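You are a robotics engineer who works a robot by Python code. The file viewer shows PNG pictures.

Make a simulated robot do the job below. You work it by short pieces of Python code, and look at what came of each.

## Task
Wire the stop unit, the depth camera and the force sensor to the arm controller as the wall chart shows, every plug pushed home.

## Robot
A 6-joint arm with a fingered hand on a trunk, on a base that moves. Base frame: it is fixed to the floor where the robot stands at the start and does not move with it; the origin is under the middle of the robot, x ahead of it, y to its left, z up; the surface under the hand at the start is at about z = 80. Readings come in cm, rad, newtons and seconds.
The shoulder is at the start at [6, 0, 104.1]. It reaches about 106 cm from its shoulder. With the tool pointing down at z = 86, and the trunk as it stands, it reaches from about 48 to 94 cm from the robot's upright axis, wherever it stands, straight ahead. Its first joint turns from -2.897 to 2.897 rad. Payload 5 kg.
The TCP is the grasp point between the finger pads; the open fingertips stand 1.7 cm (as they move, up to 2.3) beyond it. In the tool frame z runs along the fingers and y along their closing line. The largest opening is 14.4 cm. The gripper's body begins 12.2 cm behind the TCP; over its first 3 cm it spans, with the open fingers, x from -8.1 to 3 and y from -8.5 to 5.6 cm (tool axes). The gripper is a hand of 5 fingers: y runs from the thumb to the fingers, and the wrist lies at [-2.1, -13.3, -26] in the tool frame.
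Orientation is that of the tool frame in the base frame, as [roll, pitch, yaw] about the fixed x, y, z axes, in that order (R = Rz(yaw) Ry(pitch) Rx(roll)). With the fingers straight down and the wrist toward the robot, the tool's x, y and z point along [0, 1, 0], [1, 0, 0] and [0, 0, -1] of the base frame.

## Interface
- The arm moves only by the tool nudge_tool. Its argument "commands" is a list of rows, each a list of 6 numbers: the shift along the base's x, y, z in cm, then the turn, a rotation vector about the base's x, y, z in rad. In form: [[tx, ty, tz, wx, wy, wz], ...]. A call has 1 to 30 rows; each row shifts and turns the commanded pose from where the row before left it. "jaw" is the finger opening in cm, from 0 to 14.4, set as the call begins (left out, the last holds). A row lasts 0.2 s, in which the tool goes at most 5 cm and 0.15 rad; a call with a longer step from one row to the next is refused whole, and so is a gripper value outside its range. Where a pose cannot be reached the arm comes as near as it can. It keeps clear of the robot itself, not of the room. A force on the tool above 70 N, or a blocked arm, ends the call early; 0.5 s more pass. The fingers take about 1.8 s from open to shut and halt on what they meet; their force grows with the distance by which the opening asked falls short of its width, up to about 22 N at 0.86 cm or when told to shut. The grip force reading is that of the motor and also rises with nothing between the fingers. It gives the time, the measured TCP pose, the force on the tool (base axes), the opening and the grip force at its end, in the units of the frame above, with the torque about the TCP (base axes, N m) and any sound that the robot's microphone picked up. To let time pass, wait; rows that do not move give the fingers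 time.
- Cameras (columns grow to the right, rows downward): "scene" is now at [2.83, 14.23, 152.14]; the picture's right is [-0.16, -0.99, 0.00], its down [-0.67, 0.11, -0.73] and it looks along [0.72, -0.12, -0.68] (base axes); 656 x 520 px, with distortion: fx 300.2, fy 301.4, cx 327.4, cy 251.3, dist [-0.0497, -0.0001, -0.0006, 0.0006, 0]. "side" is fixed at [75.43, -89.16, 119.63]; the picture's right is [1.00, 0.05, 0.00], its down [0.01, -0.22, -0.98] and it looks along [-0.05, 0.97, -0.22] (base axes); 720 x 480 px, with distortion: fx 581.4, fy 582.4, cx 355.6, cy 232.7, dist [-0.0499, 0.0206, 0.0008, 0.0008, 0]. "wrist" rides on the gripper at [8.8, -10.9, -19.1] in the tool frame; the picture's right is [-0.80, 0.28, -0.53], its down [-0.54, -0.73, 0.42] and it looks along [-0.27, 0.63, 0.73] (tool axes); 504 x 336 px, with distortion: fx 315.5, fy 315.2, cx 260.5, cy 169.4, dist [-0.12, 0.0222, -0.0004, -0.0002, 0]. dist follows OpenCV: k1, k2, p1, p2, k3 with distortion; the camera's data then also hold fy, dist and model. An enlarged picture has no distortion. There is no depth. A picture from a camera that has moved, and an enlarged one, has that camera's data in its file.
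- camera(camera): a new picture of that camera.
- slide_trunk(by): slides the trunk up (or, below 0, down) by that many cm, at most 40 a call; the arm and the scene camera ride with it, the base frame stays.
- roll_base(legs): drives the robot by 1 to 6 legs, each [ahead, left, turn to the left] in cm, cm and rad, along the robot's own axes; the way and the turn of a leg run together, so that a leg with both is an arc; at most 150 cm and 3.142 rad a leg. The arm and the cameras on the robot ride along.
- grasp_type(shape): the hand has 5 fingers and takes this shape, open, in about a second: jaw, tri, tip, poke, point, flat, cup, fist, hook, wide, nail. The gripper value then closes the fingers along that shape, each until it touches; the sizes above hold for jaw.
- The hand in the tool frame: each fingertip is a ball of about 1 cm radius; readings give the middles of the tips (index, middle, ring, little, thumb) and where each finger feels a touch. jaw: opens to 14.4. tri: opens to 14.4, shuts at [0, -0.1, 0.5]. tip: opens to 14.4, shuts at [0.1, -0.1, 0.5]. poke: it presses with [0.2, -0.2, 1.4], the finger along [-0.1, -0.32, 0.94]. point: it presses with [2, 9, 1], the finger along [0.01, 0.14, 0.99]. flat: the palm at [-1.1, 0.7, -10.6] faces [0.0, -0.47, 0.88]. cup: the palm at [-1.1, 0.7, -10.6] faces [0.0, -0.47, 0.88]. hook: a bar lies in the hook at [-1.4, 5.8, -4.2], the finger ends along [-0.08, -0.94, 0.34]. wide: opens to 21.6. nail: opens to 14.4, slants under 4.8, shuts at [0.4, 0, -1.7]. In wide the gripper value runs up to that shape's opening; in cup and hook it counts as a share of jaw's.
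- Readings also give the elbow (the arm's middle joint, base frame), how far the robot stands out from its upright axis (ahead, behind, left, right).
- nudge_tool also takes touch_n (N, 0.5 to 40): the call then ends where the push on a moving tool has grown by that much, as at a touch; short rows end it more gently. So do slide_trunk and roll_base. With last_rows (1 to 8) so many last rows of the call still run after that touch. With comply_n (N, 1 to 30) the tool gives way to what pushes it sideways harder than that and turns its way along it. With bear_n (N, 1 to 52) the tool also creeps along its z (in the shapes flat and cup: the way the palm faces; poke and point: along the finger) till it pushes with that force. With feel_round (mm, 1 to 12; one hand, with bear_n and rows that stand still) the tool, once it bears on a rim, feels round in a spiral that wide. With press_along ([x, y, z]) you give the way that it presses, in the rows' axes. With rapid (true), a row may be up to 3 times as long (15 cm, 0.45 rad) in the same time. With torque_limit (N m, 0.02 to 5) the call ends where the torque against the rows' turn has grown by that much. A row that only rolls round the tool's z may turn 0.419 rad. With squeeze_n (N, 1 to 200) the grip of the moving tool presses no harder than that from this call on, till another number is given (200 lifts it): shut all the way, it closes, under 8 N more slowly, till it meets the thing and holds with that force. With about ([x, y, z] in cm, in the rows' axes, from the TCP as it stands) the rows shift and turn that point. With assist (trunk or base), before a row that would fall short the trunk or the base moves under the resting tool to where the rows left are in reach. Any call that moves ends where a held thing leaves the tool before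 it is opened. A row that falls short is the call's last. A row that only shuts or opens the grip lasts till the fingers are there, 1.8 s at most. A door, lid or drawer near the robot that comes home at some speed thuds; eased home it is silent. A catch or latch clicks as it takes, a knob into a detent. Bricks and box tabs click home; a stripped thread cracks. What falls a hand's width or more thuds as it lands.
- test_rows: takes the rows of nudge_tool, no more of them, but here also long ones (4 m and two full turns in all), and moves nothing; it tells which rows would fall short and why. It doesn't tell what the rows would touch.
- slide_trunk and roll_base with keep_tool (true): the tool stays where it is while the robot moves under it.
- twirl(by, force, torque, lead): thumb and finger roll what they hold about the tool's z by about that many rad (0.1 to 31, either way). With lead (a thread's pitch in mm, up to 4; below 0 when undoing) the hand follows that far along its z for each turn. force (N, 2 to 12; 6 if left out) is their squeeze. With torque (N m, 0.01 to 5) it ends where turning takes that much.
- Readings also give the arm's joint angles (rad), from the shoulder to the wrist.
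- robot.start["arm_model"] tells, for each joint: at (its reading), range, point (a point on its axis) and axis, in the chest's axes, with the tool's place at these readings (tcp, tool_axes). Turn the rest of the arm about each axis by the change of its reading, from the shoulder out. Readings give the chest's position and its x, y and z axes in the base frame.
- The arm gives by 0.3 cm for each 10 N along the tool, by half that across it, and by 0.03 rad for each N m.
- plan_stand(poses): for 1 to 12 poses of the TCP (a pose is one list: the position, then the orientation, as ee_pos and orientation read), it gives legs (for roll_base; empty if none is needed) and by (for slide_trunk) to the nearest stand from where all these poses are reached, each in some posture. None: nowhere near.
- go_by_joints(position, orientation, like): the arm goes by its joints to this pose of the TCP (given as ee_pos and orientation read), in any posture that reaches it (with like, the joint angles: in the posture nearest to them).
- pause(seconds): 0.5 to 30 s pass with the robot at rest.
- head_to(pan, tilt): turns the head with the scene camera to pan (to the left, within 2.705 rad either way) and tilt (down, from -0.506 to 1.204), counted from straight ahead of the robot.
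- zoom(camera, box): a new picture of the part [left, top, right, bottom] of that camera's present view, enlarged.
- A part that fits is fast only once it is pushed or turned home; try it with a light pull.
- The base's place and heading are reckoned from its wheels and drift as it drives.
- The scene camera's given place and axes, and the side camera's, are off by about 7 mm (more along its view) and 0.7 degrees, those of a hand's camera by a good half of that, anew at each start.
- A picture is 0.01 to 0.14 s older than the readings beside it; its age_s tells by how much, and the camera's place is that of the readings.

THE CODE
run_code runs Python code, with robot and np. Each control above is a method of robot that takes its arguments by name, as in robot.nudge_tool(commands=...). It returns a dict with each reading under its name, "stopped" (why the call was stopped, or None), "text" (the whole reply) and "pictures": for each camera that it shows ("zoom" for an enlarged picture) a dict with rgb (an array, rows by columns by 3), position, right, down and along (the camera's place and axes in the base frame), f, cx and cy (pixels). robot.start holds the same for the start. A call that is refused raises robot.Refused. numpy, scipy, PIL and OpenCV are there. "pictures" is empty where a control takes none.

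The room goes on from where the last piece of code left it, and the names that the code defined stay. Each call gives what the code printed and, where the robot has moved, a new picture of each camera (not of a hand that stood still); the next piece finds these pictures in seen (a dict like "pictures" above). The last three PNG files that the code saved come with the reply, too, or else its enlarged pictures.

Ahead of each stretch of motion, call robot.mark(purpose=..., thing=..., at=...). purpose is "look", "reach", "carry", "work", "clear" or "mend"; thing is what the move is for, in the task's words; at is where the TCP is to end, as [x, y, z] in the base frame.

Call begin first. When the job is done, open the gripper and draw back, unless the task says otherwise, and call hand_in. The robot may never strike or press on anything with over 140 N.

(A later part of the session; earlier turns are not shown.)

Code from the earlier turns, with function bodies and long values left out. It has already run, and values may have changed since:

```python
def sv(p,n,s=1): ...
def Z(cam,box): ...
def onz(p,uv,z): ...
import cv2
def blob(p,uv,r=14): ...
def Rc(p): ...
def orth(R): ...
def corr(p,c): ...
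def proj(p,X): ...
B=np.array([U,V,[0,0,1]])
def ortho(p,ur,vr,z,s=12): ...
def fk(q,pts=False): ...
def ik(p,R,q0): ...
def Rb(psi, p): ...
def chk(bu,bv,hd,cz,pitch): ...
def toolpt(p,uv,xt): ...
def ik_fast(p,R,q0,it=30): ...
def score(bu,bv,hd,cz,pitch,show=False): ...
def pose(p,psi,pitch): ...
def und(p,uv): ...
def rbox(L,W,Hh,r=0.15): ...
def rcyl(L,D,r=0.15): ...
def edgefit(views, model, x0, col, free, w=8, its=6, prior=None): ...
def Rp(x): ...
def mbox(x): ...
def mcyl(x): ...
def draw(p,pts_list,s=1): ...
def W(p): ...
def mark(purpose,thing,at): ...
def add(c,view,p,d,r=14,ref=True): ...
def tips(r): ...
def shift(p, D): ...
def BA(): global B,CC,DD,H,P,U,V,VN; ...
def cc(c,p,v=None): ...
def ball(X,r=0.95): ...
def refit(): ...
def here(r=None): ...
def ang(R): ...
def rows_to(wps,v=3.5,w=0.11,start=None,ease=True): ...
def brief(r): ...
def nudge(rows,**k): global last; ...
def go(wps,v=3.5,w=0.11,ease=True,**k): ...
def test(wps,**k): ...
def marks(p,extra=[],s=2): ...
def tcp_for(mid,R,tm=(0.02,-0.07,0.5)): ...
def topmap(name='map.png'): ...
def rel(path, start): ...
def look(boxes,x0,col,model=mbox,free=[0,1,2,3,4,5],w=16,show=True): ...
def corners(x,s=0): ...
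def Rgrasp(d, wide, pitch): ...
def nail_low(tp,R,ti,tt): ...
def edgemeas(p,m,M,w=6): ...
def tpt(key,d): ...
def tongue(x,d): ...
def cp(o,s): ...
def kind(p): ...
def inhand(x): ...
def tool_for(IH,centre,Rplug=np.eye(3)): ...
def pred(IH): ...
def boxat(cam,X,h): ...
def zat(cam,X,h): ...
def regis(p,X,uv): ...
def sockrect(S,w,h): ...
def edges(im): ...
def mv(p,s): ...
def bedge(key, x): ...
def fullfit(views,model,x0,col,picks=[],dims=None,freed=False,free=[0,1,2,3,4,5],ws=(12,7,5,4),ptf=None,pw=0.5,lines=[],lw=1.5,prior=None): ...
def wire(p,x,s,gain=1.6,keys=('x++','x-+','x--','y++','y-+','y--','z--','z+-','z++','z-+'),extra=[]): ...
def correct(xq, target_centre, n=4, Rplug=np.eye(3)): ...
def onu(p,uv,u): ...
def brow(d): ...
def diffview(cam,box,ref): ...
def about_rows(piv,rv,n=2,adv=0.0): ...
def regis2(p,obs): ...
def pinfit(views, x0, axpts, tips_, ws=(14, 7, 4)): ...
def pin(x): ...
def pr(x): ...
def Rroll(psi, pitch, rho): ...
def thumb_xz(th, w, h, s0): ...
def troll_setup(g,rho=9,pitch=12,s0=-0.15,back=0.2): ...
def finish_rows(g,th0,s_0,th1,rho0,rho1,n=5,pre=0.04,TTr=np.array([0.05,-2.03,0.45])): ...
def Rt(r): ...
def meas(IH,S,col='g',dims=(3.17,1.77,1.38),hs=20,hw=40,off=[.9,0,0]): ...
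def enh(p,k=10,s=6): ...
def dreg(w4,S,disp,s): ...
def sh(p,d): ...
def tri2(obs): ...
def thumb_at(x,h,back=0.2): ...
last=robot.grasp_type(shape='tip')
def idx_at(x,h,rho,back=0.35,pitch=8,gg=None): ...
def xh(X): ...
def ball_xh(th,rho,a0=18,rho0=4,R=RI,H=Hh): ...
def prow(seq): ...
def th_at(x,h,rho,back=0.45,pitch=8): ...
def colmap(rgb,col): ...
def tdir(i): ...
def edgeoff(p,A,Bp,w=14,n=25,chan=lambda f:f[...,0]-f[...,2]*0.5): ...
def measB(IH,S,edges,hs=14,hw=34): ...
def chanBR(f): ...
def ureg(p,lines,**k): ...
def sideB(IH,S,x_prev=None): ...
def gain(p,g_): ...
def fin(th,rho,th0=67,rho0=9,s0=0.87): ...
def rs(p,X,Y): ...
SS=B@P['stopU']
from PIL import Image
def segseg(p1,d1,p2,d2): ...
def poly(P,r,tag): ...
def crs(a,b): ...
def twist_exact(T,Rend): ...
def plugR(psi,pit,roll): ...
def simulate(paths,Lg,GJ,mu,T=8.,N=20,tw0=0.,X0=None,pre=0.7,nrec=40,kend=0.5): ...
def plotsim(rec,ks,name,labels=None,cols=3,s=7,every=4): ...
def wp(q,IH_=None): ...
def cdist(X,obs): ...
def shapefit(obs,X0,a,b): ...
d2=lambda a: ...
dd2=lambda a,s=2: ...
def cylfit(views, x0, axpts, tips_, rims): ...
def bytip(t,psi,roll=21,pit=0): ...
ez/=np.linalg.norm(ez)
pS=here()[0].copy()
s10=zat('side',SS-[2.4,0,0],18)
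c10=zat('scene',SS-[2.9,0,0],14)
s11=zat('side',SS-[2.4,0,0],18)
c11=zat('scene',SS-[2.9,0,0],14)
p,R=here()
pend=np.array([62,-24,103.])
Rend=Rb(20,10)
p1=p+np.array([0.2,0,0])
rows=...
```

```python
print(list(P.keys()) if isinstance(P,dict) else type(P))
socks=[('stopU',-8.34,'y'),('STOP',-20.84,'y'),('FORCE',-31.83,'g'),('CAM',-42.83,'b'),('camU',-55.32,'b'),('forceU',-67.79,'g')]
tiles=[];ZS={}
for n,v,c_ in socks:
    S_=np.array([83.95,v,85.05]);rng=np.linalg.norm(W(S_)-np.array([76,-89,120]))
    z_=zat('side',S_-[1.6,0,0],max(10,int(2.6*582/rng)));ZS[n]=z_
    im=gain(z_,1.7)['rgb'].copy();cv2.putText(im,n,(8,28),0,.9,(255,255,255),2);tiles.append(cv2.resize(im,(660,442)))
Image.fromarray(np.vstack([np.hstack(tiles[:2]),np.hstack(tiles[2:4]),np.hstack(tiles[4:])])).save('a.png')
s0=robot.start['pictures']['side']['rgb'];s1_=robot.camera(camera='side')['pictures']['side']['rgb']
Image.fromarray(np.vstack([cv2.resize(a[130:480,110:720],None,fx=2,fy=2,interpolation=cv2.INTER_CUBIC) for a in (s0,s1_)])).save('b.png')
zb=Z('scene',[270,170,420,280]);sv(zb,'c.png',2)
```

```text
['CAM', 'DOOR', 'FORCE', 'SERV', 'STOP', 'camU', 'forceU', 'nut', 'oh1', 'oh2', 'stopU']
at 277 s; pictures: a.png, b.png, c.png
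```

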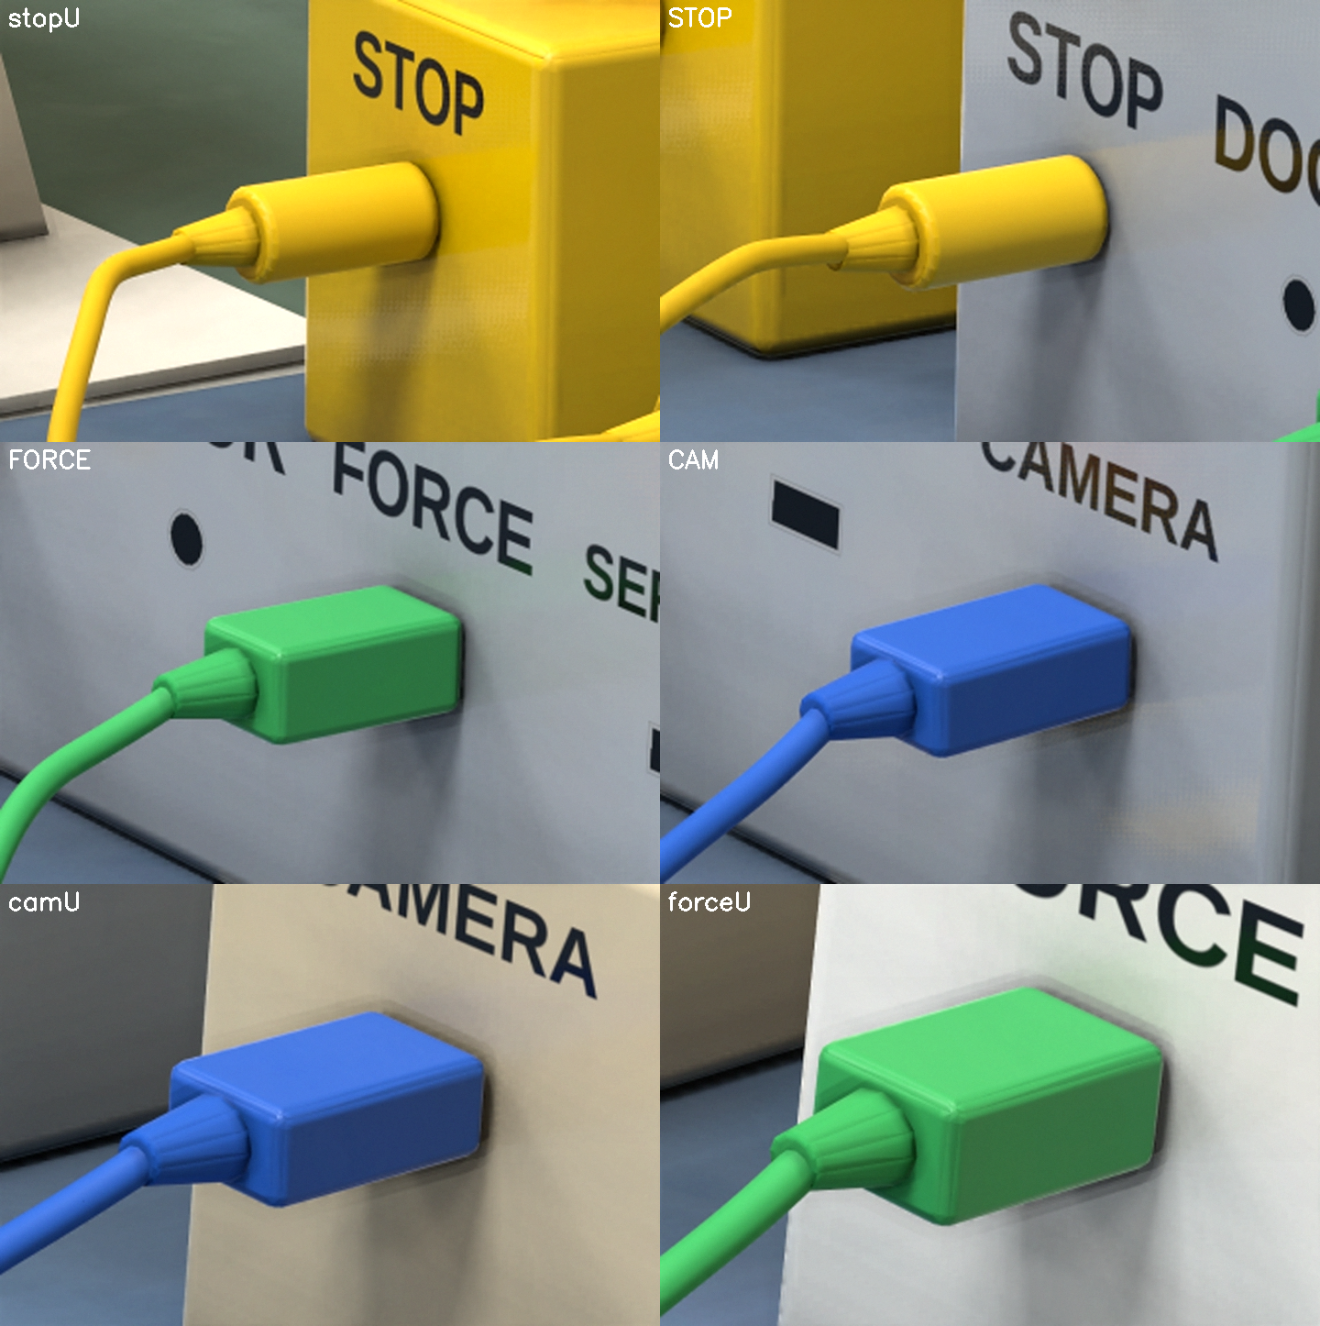

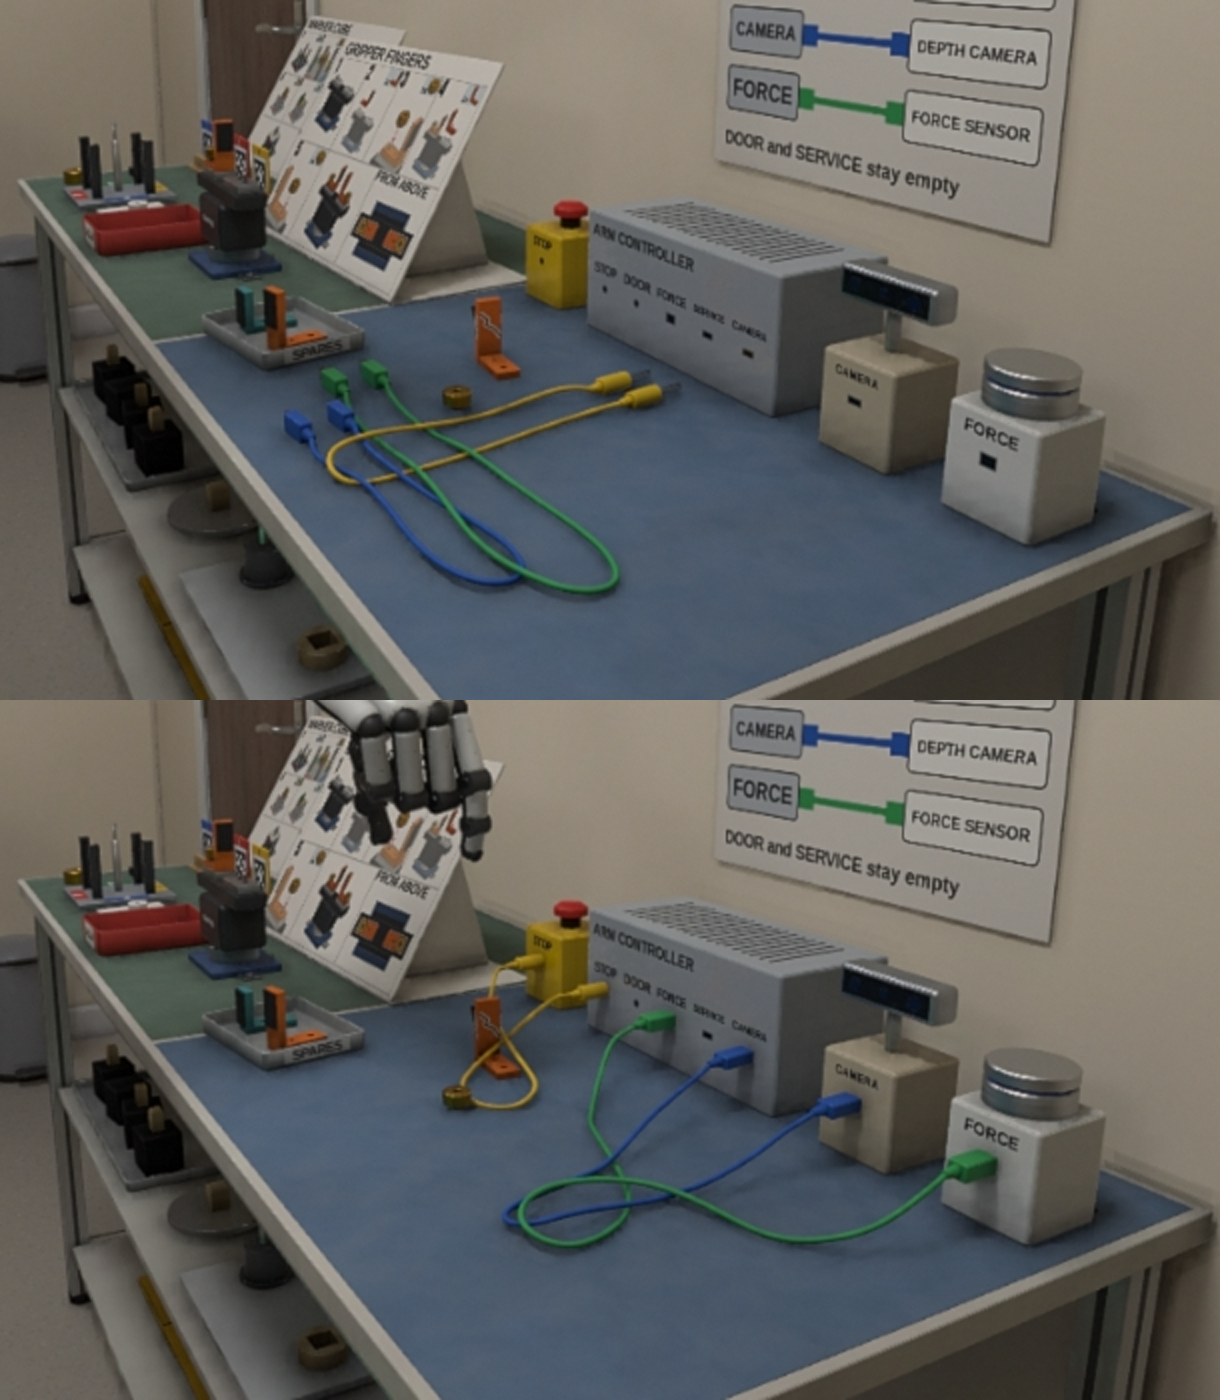

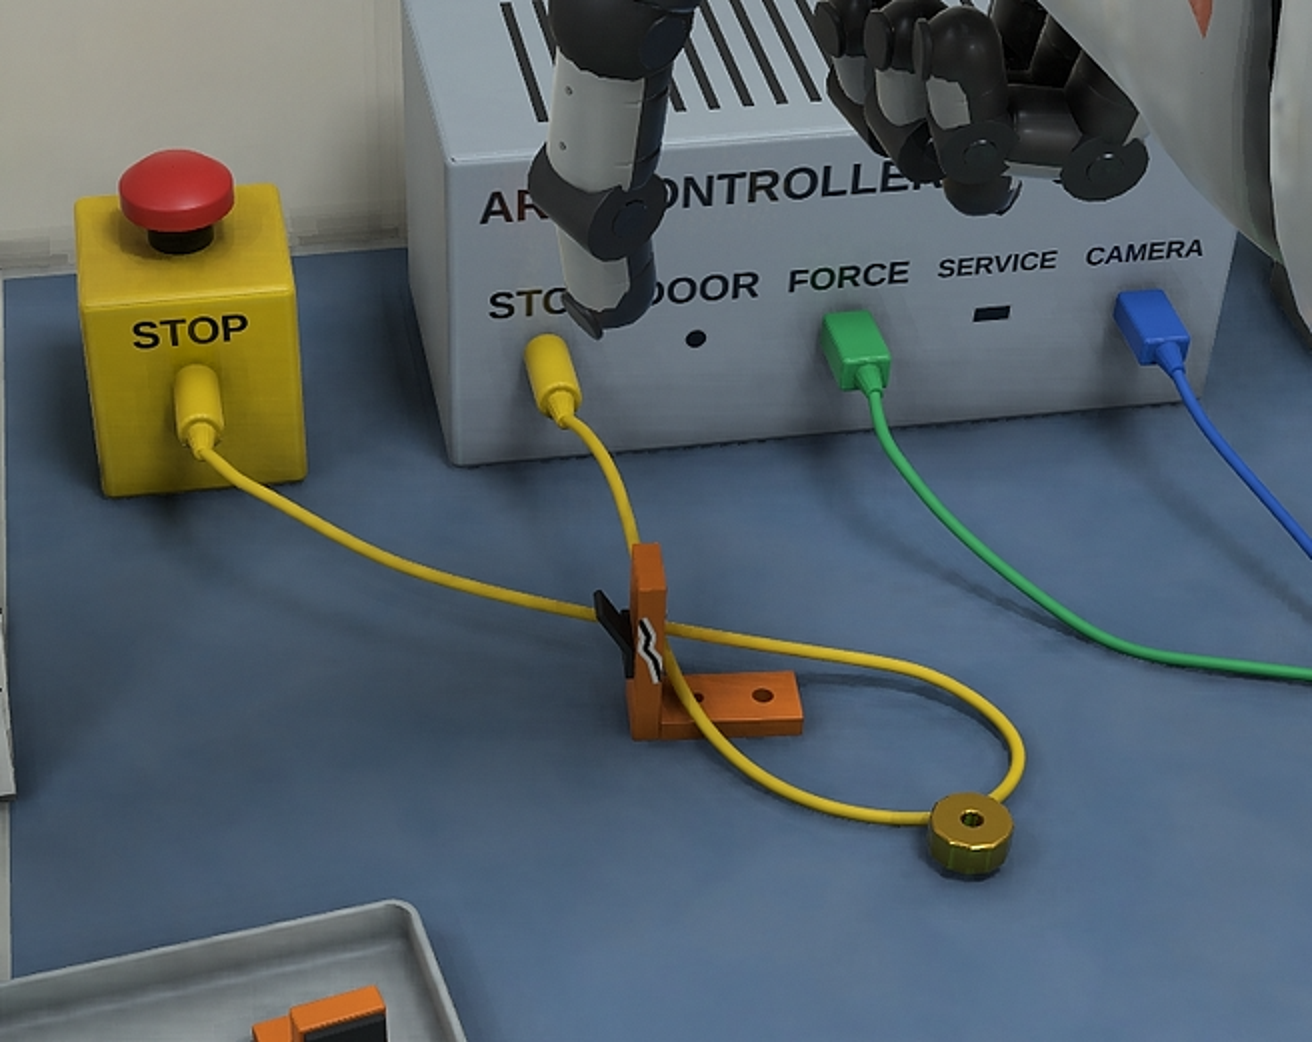

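```python
dims={'y':(3.25,1.62),'g':(3.17,1.77,1.38),'b':None}
ims=[]
for n,v,c_ in socks:
    z_=ZS[n];S_=B@P[n]
    if c_=='y':
        x_=np.r_[S_-[1.625,0,0],0,0,0,3.25,1.62];im=draw(gain(z_,1.7),[mcyl(x_)],1)
    else:
        x_=np.r_[S_-[1.6,0,0],0,0,0,*((3.17,1.77,1.38) if c_=='g' else (3.1,1.85,1.1))]
        xf,vv_,_=fullfit([z_],mbox,x_,c_,free=[0,6,7,8],ws=(14,8,5));print(n,'gap to face',round(S_[0]-xf[0]-xf[6]/2,2))
        im=draw(gain(vv_[0],1.7),[mbox(xf)],1)
    ims.append(cv2.resize(im,(660,442)))
Image.fromarray(np.vstack([np.hstack(ims[:2]),np.hstack(ims[2:4]),np.hstack(ims[4:])])).save('a.png')
zo=cc('side',Z('side',[325,272,385,340]))
Image.fromarray(draw(gain(zo,1.5),[[P['nut']],[P['oh1']],[P['oh2']]],2)).save('b.png')
```

```text
fit [ 82.37 -31.83  85.05   0.     0.     0.     3.15   1.75   1.37] sd [0.04 0.01 0.01 0.01] 
 shift [-0.   -0.01  0.  ] n [192] med 0.27 
FORCE gap to face -0.0
fit [ 82.35 -42.83  85.04   0.     0.     0.     3.21   1.67   1.24] sd [0.04 0.01 0.02 0.01] 
 shift [-0.   -0.09  0.  ] n [193] med 0.93 
CAM gap to face 0.0
fit [ 82.28 -55.32  85.04   0.     0.     0.     3.2    1.73   1.18] sd [0.04 0.01 0.01 0.01] 
 shift [-0.   -0.01  0.  ] n [221] med 0.38 
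camU gap to face 0.06
fit [ 82.3  -67.79  85.04   0.     0.     0.     3.17   1.76   1.35] sd [0.05 0.01 0.   0.  ] 
 shift [0.01 0.03 0.  ] n [285] med 0.52 
forceU gap to face 0.06
at 277 s; pictures: a.png, b.png
```

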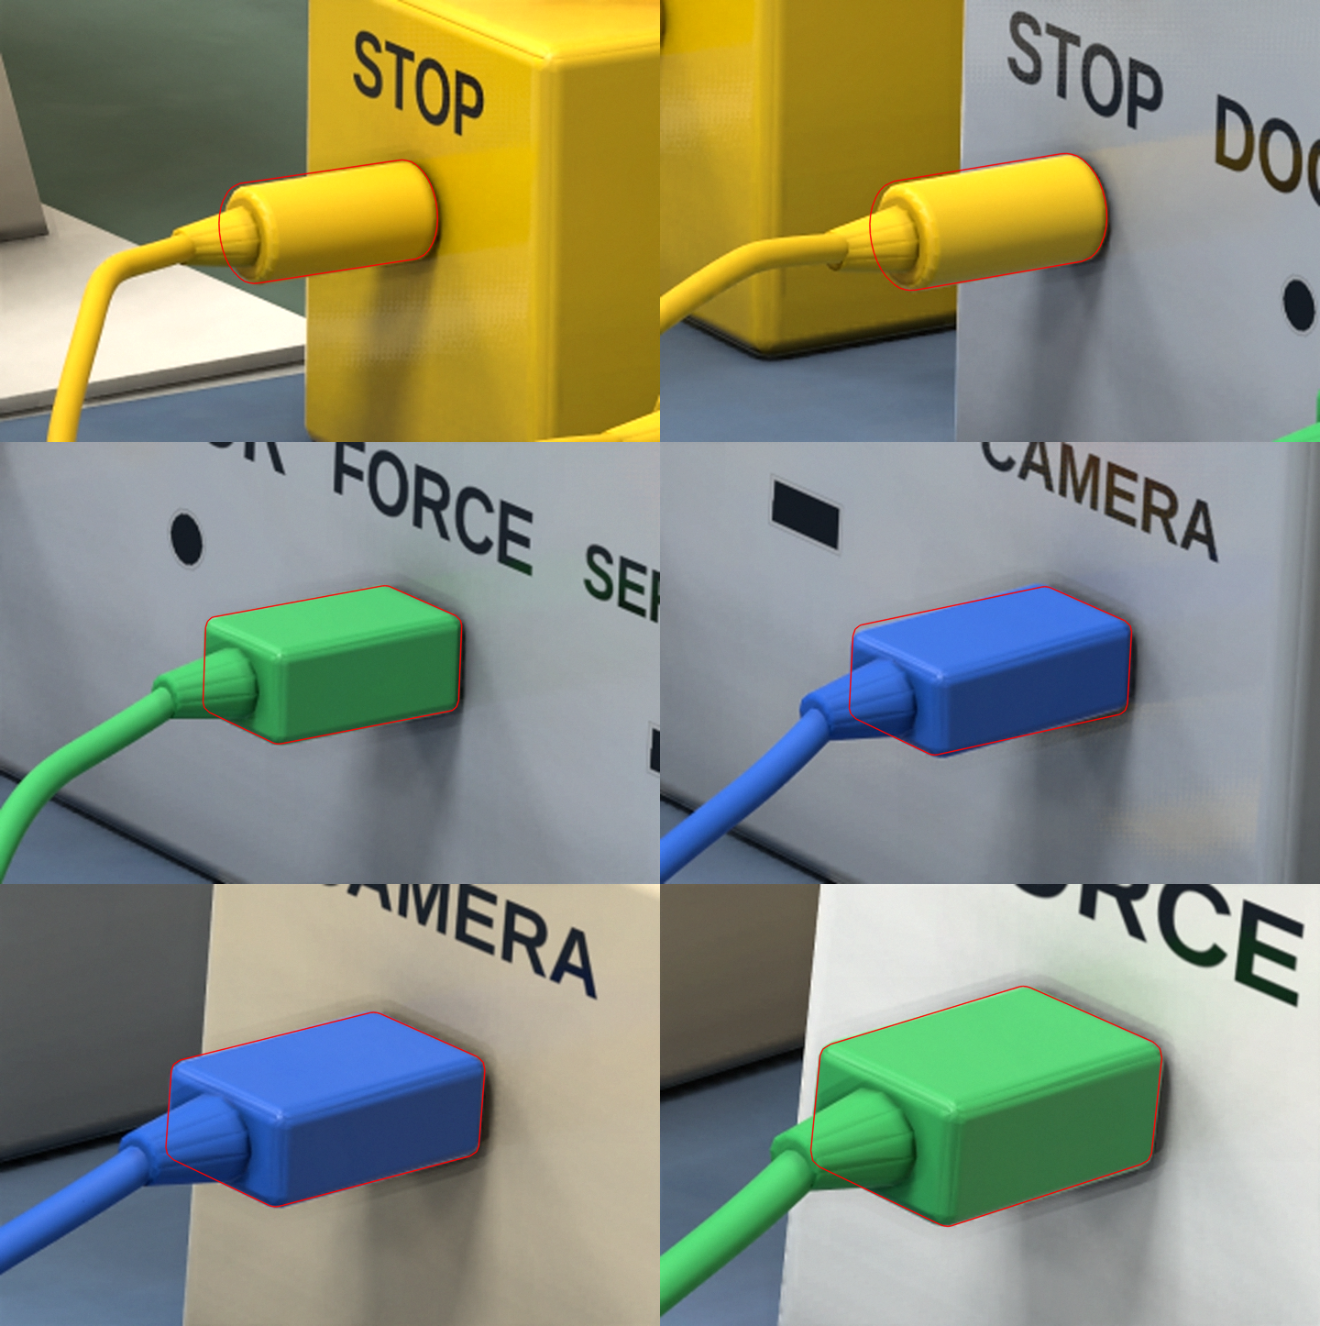

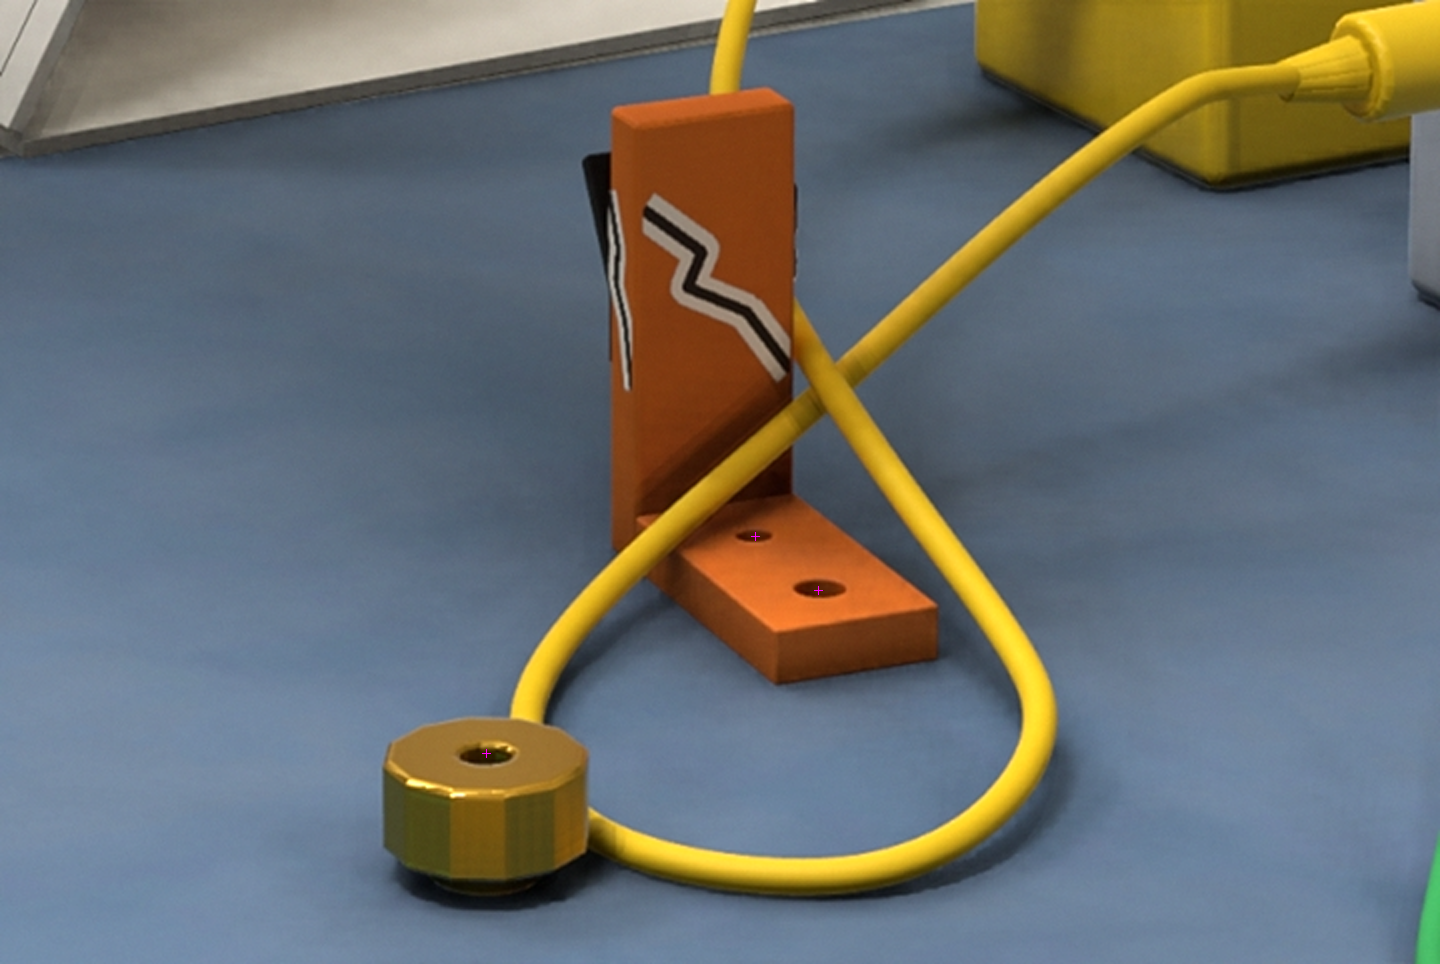

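Request:
hand_in()

```text
Handed in.
```

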